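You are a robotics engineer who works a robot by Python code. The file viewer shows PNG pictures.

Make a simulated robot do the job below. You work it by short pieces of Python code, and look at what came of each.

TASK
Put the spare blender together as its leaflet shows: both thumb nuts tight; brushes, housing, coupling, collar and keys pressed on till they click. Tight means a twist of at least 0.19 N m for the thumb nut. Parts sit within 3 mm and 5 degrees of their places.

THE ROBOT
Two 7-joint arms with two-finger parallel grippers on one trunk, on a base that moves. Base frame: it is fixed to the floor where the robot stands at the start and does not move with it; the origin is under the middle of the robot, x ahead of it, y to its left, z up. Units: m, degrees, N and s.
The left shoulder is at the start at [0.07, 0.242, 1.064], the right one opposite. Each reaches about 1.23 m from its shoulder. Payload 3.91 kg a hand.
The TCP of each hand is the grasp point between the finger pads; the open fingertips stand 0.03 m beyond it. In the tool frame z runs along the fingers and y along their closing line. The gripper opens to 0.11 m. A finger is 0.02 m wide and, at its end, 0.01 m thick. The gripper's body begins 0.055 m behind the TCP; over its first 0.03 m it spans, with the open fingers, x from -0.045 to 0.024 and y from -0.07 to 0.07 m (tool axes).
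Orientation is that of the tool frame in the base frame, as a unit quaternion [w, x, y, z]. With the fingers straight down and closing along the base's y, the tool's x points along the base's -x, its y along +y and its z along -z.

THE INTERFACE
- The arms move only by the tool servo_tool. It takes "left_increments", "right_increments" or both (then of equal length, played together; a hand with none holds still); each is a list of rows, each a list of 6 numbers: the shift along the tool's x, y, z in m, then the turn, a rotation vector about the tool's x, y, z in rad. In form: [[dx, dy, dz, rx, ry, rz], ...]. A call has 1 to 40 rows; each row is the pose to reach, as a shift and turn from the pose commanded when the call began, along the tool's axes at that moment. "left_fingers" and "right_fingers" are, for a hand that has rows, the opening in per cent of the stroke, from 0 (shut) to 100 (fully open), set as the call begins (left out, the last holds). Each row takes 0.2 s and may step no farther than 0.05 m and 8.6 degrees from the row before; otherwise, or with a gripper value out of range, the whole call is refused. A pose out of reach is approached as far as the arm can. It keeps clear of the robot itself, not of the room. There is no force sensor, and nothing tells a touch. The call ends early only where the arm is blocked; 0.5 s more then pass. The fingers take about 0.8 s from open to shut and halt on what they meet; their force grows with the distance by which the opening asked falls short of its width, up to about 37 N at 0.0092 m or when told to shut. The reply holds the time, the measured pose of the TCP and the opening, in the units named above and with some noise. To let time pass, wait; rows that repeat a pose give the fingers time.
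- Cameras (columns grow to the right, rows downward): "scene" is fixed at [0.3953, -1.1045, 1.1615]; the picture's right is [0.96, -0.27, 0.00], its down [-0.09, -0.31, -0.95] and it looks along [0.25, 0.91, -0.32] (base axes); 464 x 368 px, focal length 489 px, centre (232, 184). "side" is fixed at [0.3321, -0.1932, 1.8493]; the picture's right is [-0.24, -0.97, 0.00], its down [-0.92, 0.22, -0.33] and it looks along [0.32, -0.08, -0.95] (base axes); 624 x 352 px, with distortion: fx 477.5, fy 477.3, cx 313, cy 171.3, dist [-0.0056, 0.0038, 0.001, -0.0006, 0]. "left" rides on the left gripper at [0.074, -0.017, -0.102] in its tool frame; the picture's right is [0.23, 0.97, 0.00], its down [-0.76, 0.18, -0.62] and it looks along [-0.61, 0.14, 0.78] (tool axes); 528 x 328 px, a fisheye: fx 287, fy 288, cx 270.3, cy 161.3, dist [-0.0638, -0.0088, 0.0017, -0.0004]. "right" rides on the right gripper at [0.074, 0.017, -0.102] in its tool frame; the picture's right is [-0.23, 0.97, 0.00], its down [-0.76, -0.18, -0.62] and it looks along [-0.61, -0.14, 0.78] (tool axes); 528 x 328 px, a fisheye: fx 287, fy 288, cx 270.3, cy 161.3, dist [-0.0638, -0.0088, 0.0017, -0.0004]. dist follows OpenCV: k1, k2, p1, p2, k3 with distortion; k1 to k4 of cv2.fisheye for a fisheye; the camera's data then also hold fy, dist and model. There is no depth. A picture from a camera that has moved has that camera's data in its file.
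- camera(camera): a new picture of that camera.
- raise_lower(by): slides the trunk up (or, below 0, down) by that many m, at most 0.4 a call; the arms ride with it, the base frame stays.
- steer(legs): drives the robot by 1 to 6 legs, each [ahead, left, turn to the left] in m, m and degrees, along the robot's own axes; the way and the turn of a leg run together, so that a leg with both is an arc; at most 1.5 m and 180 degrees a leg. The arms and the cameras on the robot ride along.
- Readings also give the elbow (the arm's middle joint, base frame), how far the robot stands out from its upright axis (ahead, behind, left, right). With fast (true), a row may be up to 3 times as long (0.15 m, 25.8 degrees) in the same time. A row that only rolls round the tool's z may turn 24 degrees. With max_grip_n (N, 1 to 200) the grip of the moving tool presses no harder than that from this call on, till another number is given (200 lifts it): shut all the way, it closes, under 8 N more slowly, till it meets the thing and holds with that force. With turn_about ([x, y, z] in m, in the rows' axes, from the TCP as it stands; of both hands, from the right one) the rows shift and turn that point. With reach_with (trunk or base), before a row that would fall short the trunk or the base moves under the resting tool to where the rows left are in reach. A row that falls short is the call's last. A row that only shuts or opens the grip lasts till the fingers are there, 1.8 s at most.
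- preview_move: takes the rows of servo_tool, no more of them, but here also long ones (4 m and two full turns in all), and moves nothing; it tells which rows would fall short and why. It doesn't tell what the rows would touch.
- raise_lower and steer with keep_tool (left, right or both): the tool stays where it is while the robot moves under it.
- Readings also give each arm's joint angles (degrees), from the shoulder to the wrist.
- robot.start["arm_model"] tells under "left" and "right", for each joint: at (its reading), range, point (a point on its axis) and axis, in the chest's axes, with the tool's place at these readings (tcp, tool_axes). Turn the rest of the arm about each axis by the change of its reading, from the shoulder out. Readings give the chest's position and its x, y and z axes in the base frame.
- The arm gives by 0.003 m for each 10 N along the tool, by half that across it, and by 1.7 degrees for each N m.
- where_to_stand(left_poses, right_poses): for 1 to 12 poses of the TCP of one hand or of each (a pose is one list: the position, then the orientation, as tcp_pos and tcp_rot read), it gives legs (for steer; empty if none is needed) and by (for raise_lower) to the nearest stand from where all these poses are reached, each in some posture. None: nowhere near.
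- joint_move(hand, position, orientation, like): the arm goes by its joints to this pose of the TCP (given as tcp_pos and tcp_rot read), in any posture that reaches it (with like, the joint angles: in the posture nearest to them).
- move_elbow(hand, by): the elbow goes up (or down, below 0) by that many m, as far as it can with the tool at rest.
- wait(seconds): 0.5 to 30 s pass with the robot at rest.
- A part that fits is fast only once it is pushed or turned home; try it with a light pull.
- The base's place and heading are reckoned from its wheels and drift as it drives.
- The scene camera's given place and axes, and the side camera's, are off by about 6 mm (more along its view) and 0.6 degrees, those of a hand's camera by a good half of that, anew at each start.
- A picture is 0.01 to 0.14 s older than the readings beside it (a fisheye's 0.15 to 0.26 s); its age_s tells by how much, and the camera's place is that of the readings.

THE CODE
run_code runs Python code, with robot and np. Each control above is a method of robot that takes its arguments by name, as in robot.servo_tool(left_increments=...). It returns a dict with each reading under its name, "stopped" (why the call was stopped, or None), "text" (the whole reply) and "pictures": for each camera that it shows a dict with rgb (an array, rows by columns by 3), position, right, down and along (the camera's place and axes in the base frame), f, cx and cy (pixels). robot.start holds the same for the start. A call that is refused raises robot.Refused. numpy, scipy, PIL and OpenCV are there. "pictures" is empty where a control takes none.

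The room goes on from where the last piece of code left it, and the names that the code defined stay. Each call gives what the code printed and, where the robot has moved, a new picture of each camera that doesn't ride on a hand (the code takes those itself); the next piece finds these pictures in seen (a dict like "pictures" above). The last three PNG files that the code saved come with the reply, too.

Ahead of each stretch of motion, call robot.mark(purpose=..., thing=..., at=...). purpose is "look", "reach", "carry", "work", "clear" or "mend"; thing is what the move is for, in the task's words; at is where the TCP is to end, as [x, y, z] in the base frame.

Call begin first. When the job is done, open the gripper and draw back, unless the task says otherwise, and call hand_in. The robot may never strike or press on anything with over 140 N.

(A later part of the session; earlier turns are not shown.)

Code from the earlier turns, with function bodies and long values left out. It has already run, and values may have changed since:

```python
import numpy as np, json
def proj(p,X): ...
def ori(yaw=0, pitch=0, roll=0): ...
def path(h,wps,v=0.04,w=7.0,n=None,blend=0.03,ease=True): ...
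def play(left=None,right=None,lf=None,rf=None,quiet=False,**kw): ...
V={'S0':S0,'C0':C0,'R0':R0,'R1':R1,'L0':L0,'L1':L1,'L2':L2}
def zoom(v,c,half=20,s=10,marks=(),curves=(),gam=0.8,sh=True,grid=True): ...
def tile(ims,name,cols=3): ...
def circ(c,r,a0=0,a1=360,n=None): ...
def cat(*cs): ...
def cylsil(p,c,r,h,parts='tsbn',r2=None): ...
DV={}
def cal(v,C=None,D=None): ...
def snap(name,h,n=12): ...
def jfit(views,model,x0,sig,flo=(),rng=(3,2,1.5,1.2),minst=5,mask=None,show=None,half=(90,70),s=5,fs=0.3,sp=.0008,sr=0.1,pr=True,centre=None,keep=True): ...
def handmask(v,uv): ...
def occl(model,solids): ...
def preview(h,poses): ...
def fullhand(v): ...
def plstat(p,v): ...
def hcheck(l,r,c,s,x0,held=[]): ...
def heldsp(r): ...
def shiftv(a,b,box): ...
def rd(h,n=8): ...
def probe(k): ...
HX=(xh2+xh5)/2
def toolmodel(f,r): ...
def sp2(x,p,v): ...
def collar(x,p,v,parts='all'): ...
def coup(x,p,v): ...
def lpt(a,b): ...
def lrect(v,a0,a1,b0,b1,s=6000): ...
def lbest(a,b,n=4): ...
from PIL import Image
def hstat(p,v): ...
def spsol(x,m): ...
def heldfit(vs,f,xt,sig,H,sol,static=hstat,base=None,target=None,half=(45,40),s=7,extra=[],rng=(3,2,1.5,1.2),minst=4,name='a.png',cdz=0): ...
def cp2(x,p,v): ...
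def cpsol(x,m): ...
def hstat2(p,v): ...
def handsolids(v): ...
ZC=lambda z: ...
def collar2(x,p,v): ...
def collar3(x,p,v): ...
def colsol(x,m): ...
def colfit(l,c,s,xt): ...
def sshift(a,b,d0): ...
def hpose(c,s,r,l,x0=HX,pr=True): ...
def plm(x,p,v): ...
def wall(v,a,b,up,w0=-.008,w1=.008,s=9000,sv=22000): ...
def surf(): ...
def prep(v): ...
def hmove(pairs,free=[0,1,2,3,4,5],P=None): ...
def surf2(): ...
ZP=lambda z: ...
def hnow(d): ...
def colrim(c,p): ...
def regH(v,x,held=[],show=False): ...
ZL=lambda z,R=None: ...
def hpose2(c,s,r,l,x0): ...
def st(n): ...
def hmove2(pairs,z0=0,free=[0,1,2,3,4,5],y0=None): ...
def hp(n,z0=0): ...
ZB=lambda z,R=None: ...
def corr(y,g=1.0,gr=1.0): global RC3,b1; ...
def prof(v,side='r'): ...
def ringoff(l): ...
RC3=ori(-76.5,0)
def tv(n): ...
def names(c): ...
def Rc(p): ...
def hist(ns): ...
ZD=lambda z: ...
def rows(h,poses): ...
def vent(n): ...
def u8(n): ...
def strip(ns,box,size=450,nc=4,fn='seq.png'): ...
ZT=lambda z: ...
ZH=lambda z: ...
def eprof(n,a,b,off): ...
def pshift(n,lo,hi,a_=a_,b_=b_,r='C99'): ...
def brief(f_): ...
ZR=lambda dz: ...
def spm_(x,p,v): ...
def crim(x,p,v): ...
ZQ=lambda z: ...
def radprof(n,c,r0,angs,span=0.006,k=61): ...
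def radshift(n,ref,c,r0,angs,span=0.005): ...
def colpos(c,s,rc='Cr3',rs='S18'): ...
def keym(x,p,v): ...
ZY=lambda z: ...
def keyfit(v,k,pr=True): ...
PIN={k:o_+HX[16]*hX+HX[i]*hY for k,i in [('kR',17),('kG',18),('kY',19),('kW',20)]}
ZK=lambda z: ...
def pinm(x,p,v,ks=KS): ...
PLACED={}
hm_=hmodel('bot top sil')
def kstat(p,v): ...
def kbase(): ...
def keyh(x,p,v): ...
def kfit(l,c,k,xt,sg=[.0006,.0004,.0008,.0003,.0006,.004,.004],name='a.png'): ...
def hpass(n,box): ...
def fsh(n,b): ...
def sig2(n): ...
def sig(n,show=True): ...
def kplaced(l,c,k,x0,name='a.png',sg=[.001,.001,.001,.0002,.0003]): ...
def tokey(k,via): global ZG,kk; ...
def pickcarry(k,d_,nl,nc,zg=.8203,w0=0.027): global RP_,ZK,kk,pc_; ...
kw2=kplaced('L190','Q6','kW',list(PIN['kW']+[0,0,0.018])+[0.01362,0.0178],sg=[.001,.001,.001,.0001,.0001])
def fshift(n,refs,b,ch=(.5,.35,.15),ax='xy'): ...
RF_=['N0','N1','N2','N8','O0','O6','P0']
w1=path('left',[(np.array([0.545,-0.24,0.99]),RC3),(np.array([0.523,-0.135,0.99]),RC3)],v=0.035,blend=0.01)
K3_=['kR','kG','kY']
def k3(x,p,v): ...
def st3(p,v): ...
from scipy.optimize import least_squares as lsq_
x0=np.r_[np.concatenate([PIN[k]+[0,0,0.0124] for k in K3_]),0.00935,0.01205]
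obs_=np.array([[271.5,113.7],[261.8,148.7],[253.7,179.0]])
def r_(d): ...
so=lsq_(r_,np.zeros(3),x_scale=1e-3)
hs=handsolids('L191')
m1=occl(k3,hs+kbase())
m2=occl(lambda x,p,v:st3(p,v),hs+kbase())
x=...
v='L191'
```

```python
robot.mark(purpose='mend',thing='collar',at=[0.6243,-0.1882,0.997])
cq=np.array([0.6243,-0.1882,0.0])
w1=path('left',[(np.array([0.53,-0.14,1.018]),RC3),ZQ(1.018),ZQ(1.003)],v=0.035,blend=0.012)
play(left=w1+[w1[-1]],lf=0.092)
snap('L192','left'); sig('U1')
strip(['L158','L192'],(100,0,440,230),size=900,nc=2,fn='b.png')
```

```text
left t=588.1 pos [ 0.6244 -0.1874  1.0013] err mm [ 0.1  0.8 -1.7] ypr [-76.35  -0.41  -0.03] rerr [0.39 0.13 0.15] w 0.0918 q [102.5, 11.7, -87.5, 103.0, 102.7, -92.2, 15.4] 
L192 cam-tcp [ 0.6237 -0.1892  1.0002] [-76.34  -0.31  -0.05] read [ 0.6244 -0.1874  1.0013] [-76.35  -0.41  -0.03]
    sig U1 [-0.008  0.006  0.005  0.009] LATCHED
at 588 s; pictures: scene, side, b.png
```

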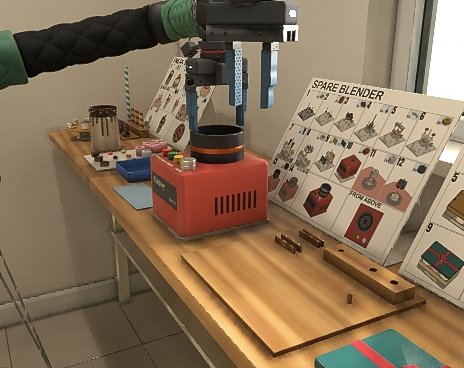

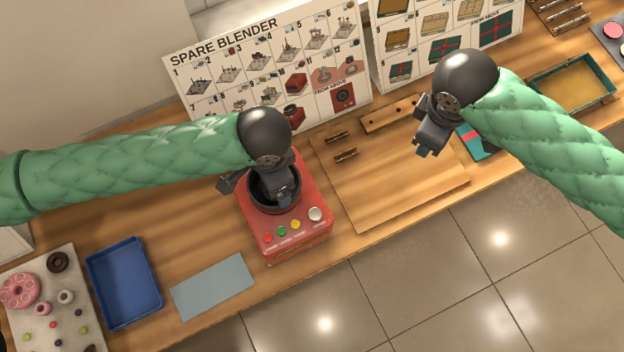

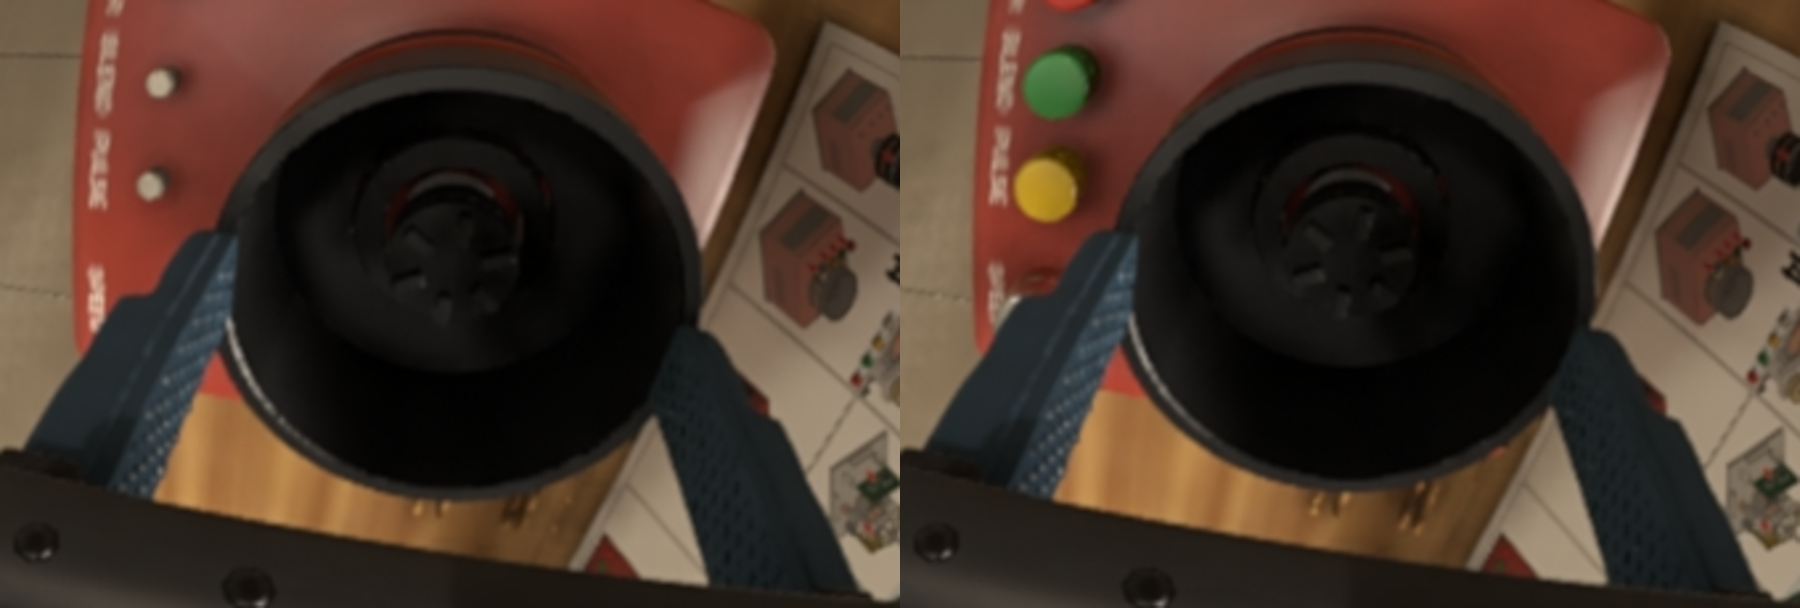

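```python
def csig(n): print('    collar',n,'band',np.round(fshift(n,['N0','M7'],(208,145,232,157),(1,0,-1),'y'),3),'foot',np.round(fshift(n,['N0','M7'],(206,159,232,168),(1,0,-1),'y'),3),'side',np.round(fshift(n,['N0','M7'],(240,152,249,160),(1,0,-1),'x'),3))
csig('U1')
play(left=path('left',[ZQ(.994)],n=4,ease=False))
sig('U2'); csig('U2')
robot.mark(purpose='clear',thing='collar',at=[0.6243,-0.1882,1.015])
play(left=[ZQ(1.001),ZQ(1.015)])
sig('U3'); csig('U3')
```

```text
collar U1 band [0.013] foot [-0.006] side [0.001]
left t=589.1 pos [ 0.6229 -0.1864  0.9972] err mm [-1.4  1.8  3.2] ypr [-76.35  -0.32   0.04] rerr [0.32 0.04 0.15] w 0.0919 q [102.2, 11.8, -87.6, 103.2, 102.3, -91.9, 15.4] 
    sig U2 [-0.008  0.011  0.011  0.01 ] LATCHED
    collar U2 band [0.014] foot [-0.013] side [-0.013]
left t=590.6 pos [ 0.6235 -0.1882  1.0139] err mm [-0.8  0.  -1.1] ypr [-76.35  -0.39   0.13] rerr [ 0.41 -0.03  0.15] w 0.0918 q [103.0, 11.7, -86.6, 102.6, 103.3, -93.1, 15.2] 
    sig U3 [-0.01   0.005  0.009  0.01 ] LATCHED
    collar U3 band [0.014] foot [-0.005] side [-0.011]
at 591 s; pictures: scene, side
```

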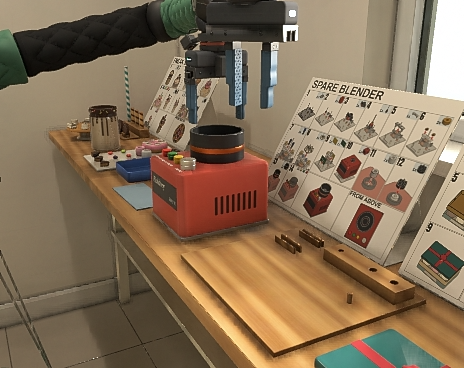

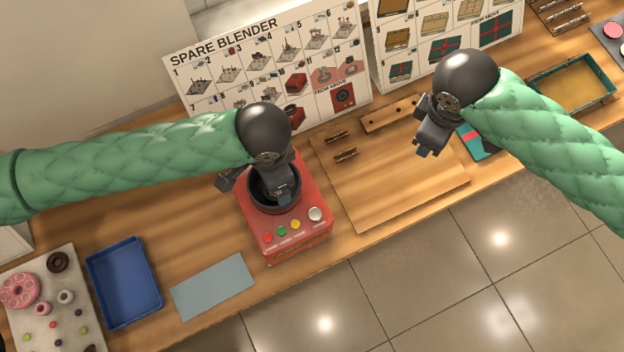

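```python
robot.mark(purpose='clear',thing='blender',at=[0.48,0.15,1.10])
wl=path('left',[(np.array([0.60,-0.14,1.05]),RC3),(np.array([0.48,0.15,1.10]),RC3)],v=0.045,blend=0.02)
wr=path('right',[(np.array([0.50,-0.46,1.10]),ori(45,0))],n=len(wl))
print(preview('left',wl),preview('right',wr))
play(left=wl,right=wr,lf=0.11,rf=0.11)
sig('W0'); snap('SW0','side')
print('collar',np.round(fshift('W0',RF_,(208,145,232,157),(1,0,-1),'y'),3),np.round(fshift('W0',RF_,(206,159,232,168),(1,0,-1),'y'),3))
f0=[k for k in V if V[k]['cam']=='side'][0]; c0=[k for k in V if V[k]['cam']=='scene'][0]; print(f0,c0)
o=Image.new('RGB',(1872,528+690))
o.paste(Image.fromarray(u8(f0)).resize((936,528),Image.BICUBIC),(0,0)); o.paste(Image.fromarray(u8('SW0')).resize((936,528),Image.BICUBIC),(936,0))
o.paste(Image.fromarray(u8(c0)).resize((870,690),Image.BICUBIC),(0,528)); o.paste(Image.fromarray(u8('W0')).resize((870,690),Image.BICUBIC),(936,528))
o.save('a.png')
```

```text
every row is in reach
every row is in reach
True True
left t=593.8 pos [0.4802 0.1493 1.0982] err mm [ 0.2 -0.7 -1.8] ypr [-76.44  -0.11  -0.23] rerr [0.05 0.25 0.06] w 0.1098 q [107.8, 50.6, -76.3, 134.3, 117.5, -100.8, 11.3] 
right t=593.8 pos [ 0.501  -0.4596  1.0987] err mm [ 1.   0.4 -1.3] ypr [44.92 -0.04 -0.11] rerr [-0.11 -0.04 -0.08] w 0.1095 q [-11.8, 100.2, 36.9, 127.3, 113.1, -102.7, -0.6] 
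    sig W0 [-0.008  0.01   0.     0.01 ] LATCHED
collar [0.02] [-0.006]
S0 C0
at 594 s; pictures: scene, side, a.png
```

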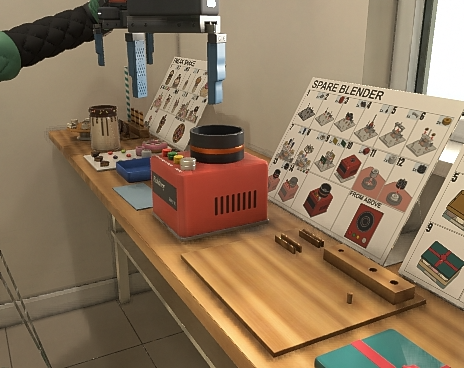

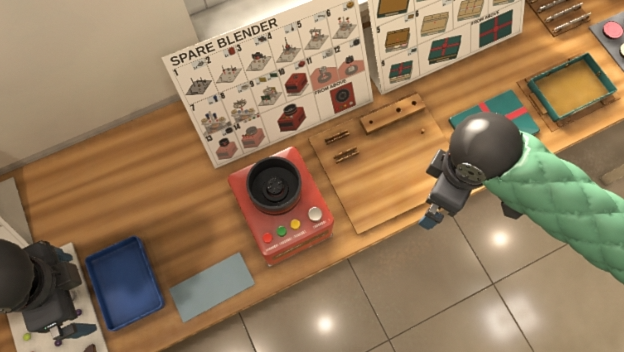

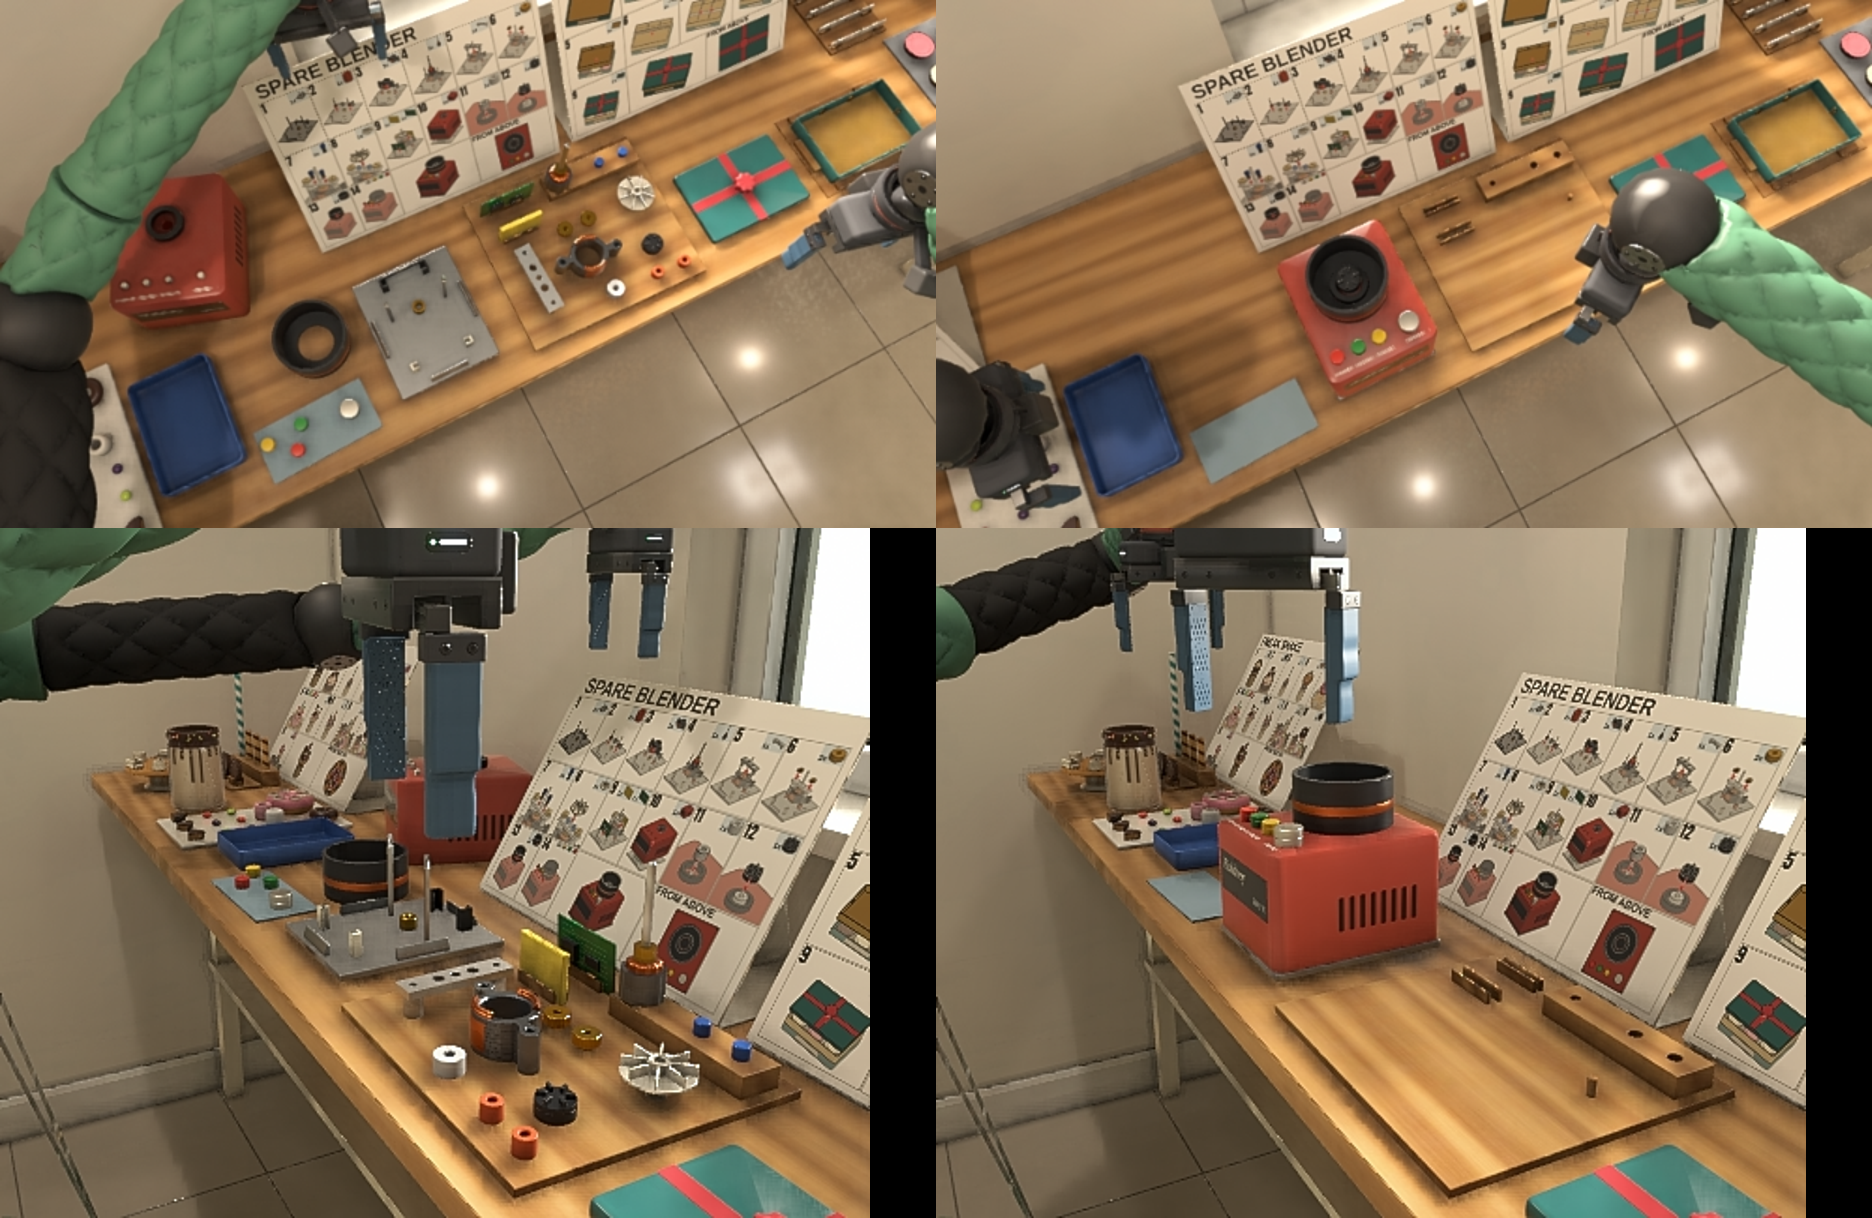

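```python
snap('R160','right')
a=Image.fromarray(u8('W0')[165:265,262:400]).resize((1104,800),Image.LANCZOS)
b=Image.fromarray(u8('SW0')[140:270,220:340]).resize((738,800),Image.LANCZOS)
o=Image.new('RGB',(1850,800)); o.paste(a,(0,0)); o.paste(b,(1110,0)); o.save('a.png')
print(colpos('W0','SW0','N0','SN0'))
```

```text
R160 cam-tcp [ 0.5009 -0.4603  1.1   ] [44.94  0.05 -0.02] read [ 0.501  -0.4596  1.0987] [44.92 -0.04 -0.11]
    collar dx -1.42 dy 0.01 (-0.04 0.06) dz 0.10 [ 0.04 -1.43]
[-1.4185  0.0091  0.1023]
at 594 s; pictures: a.png
```

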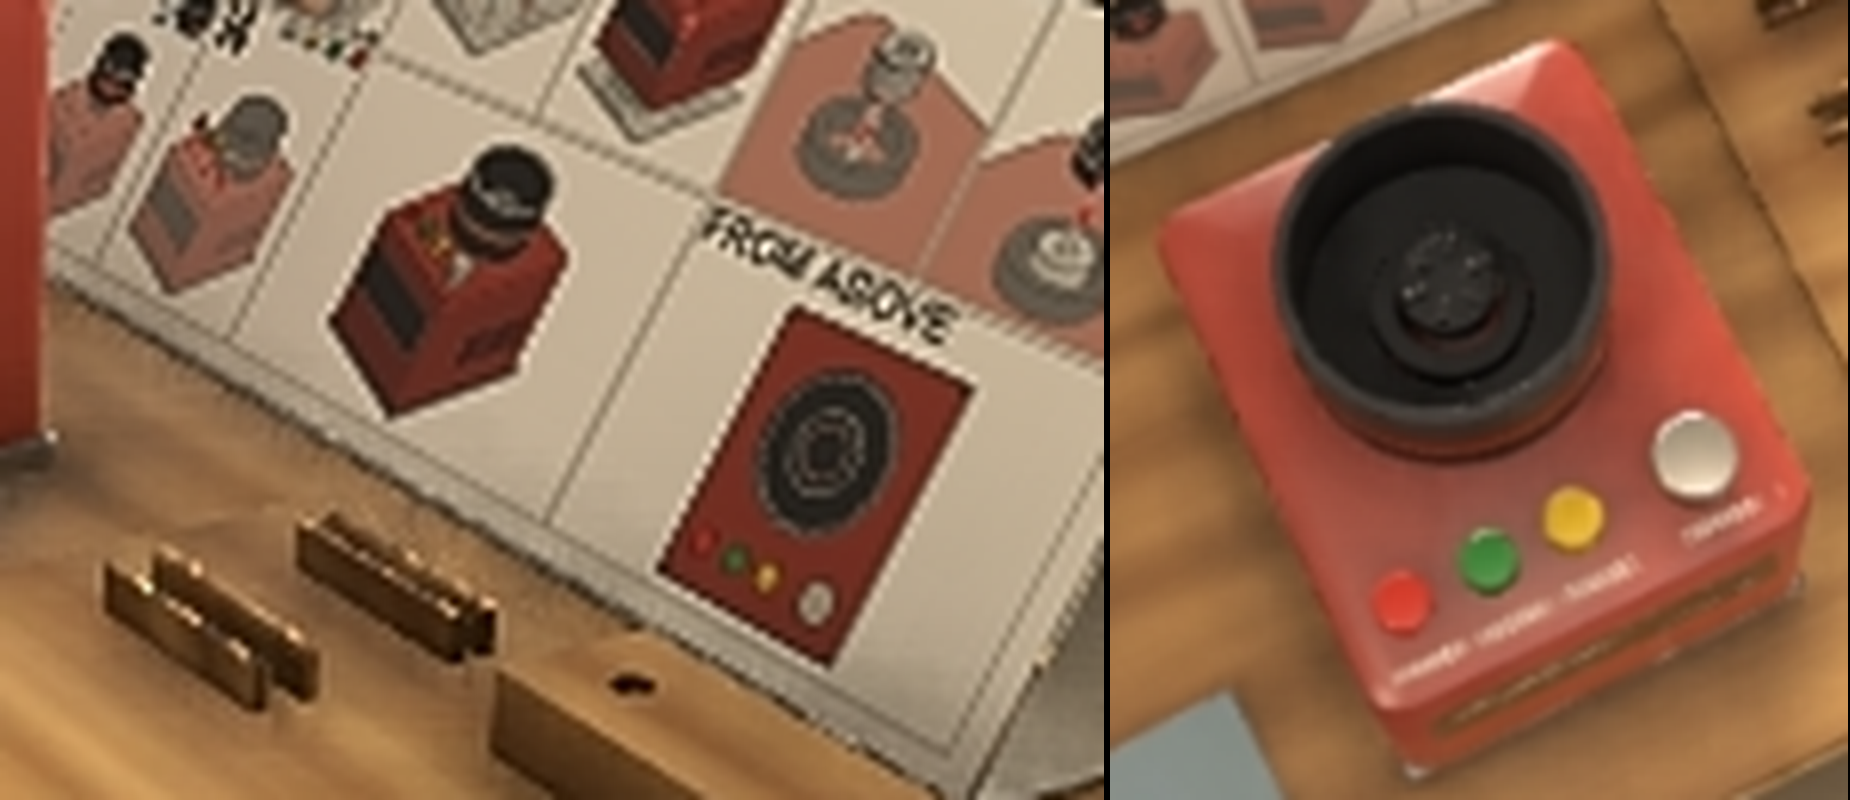

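Request:
hand_in()

```text
Handed in.
```

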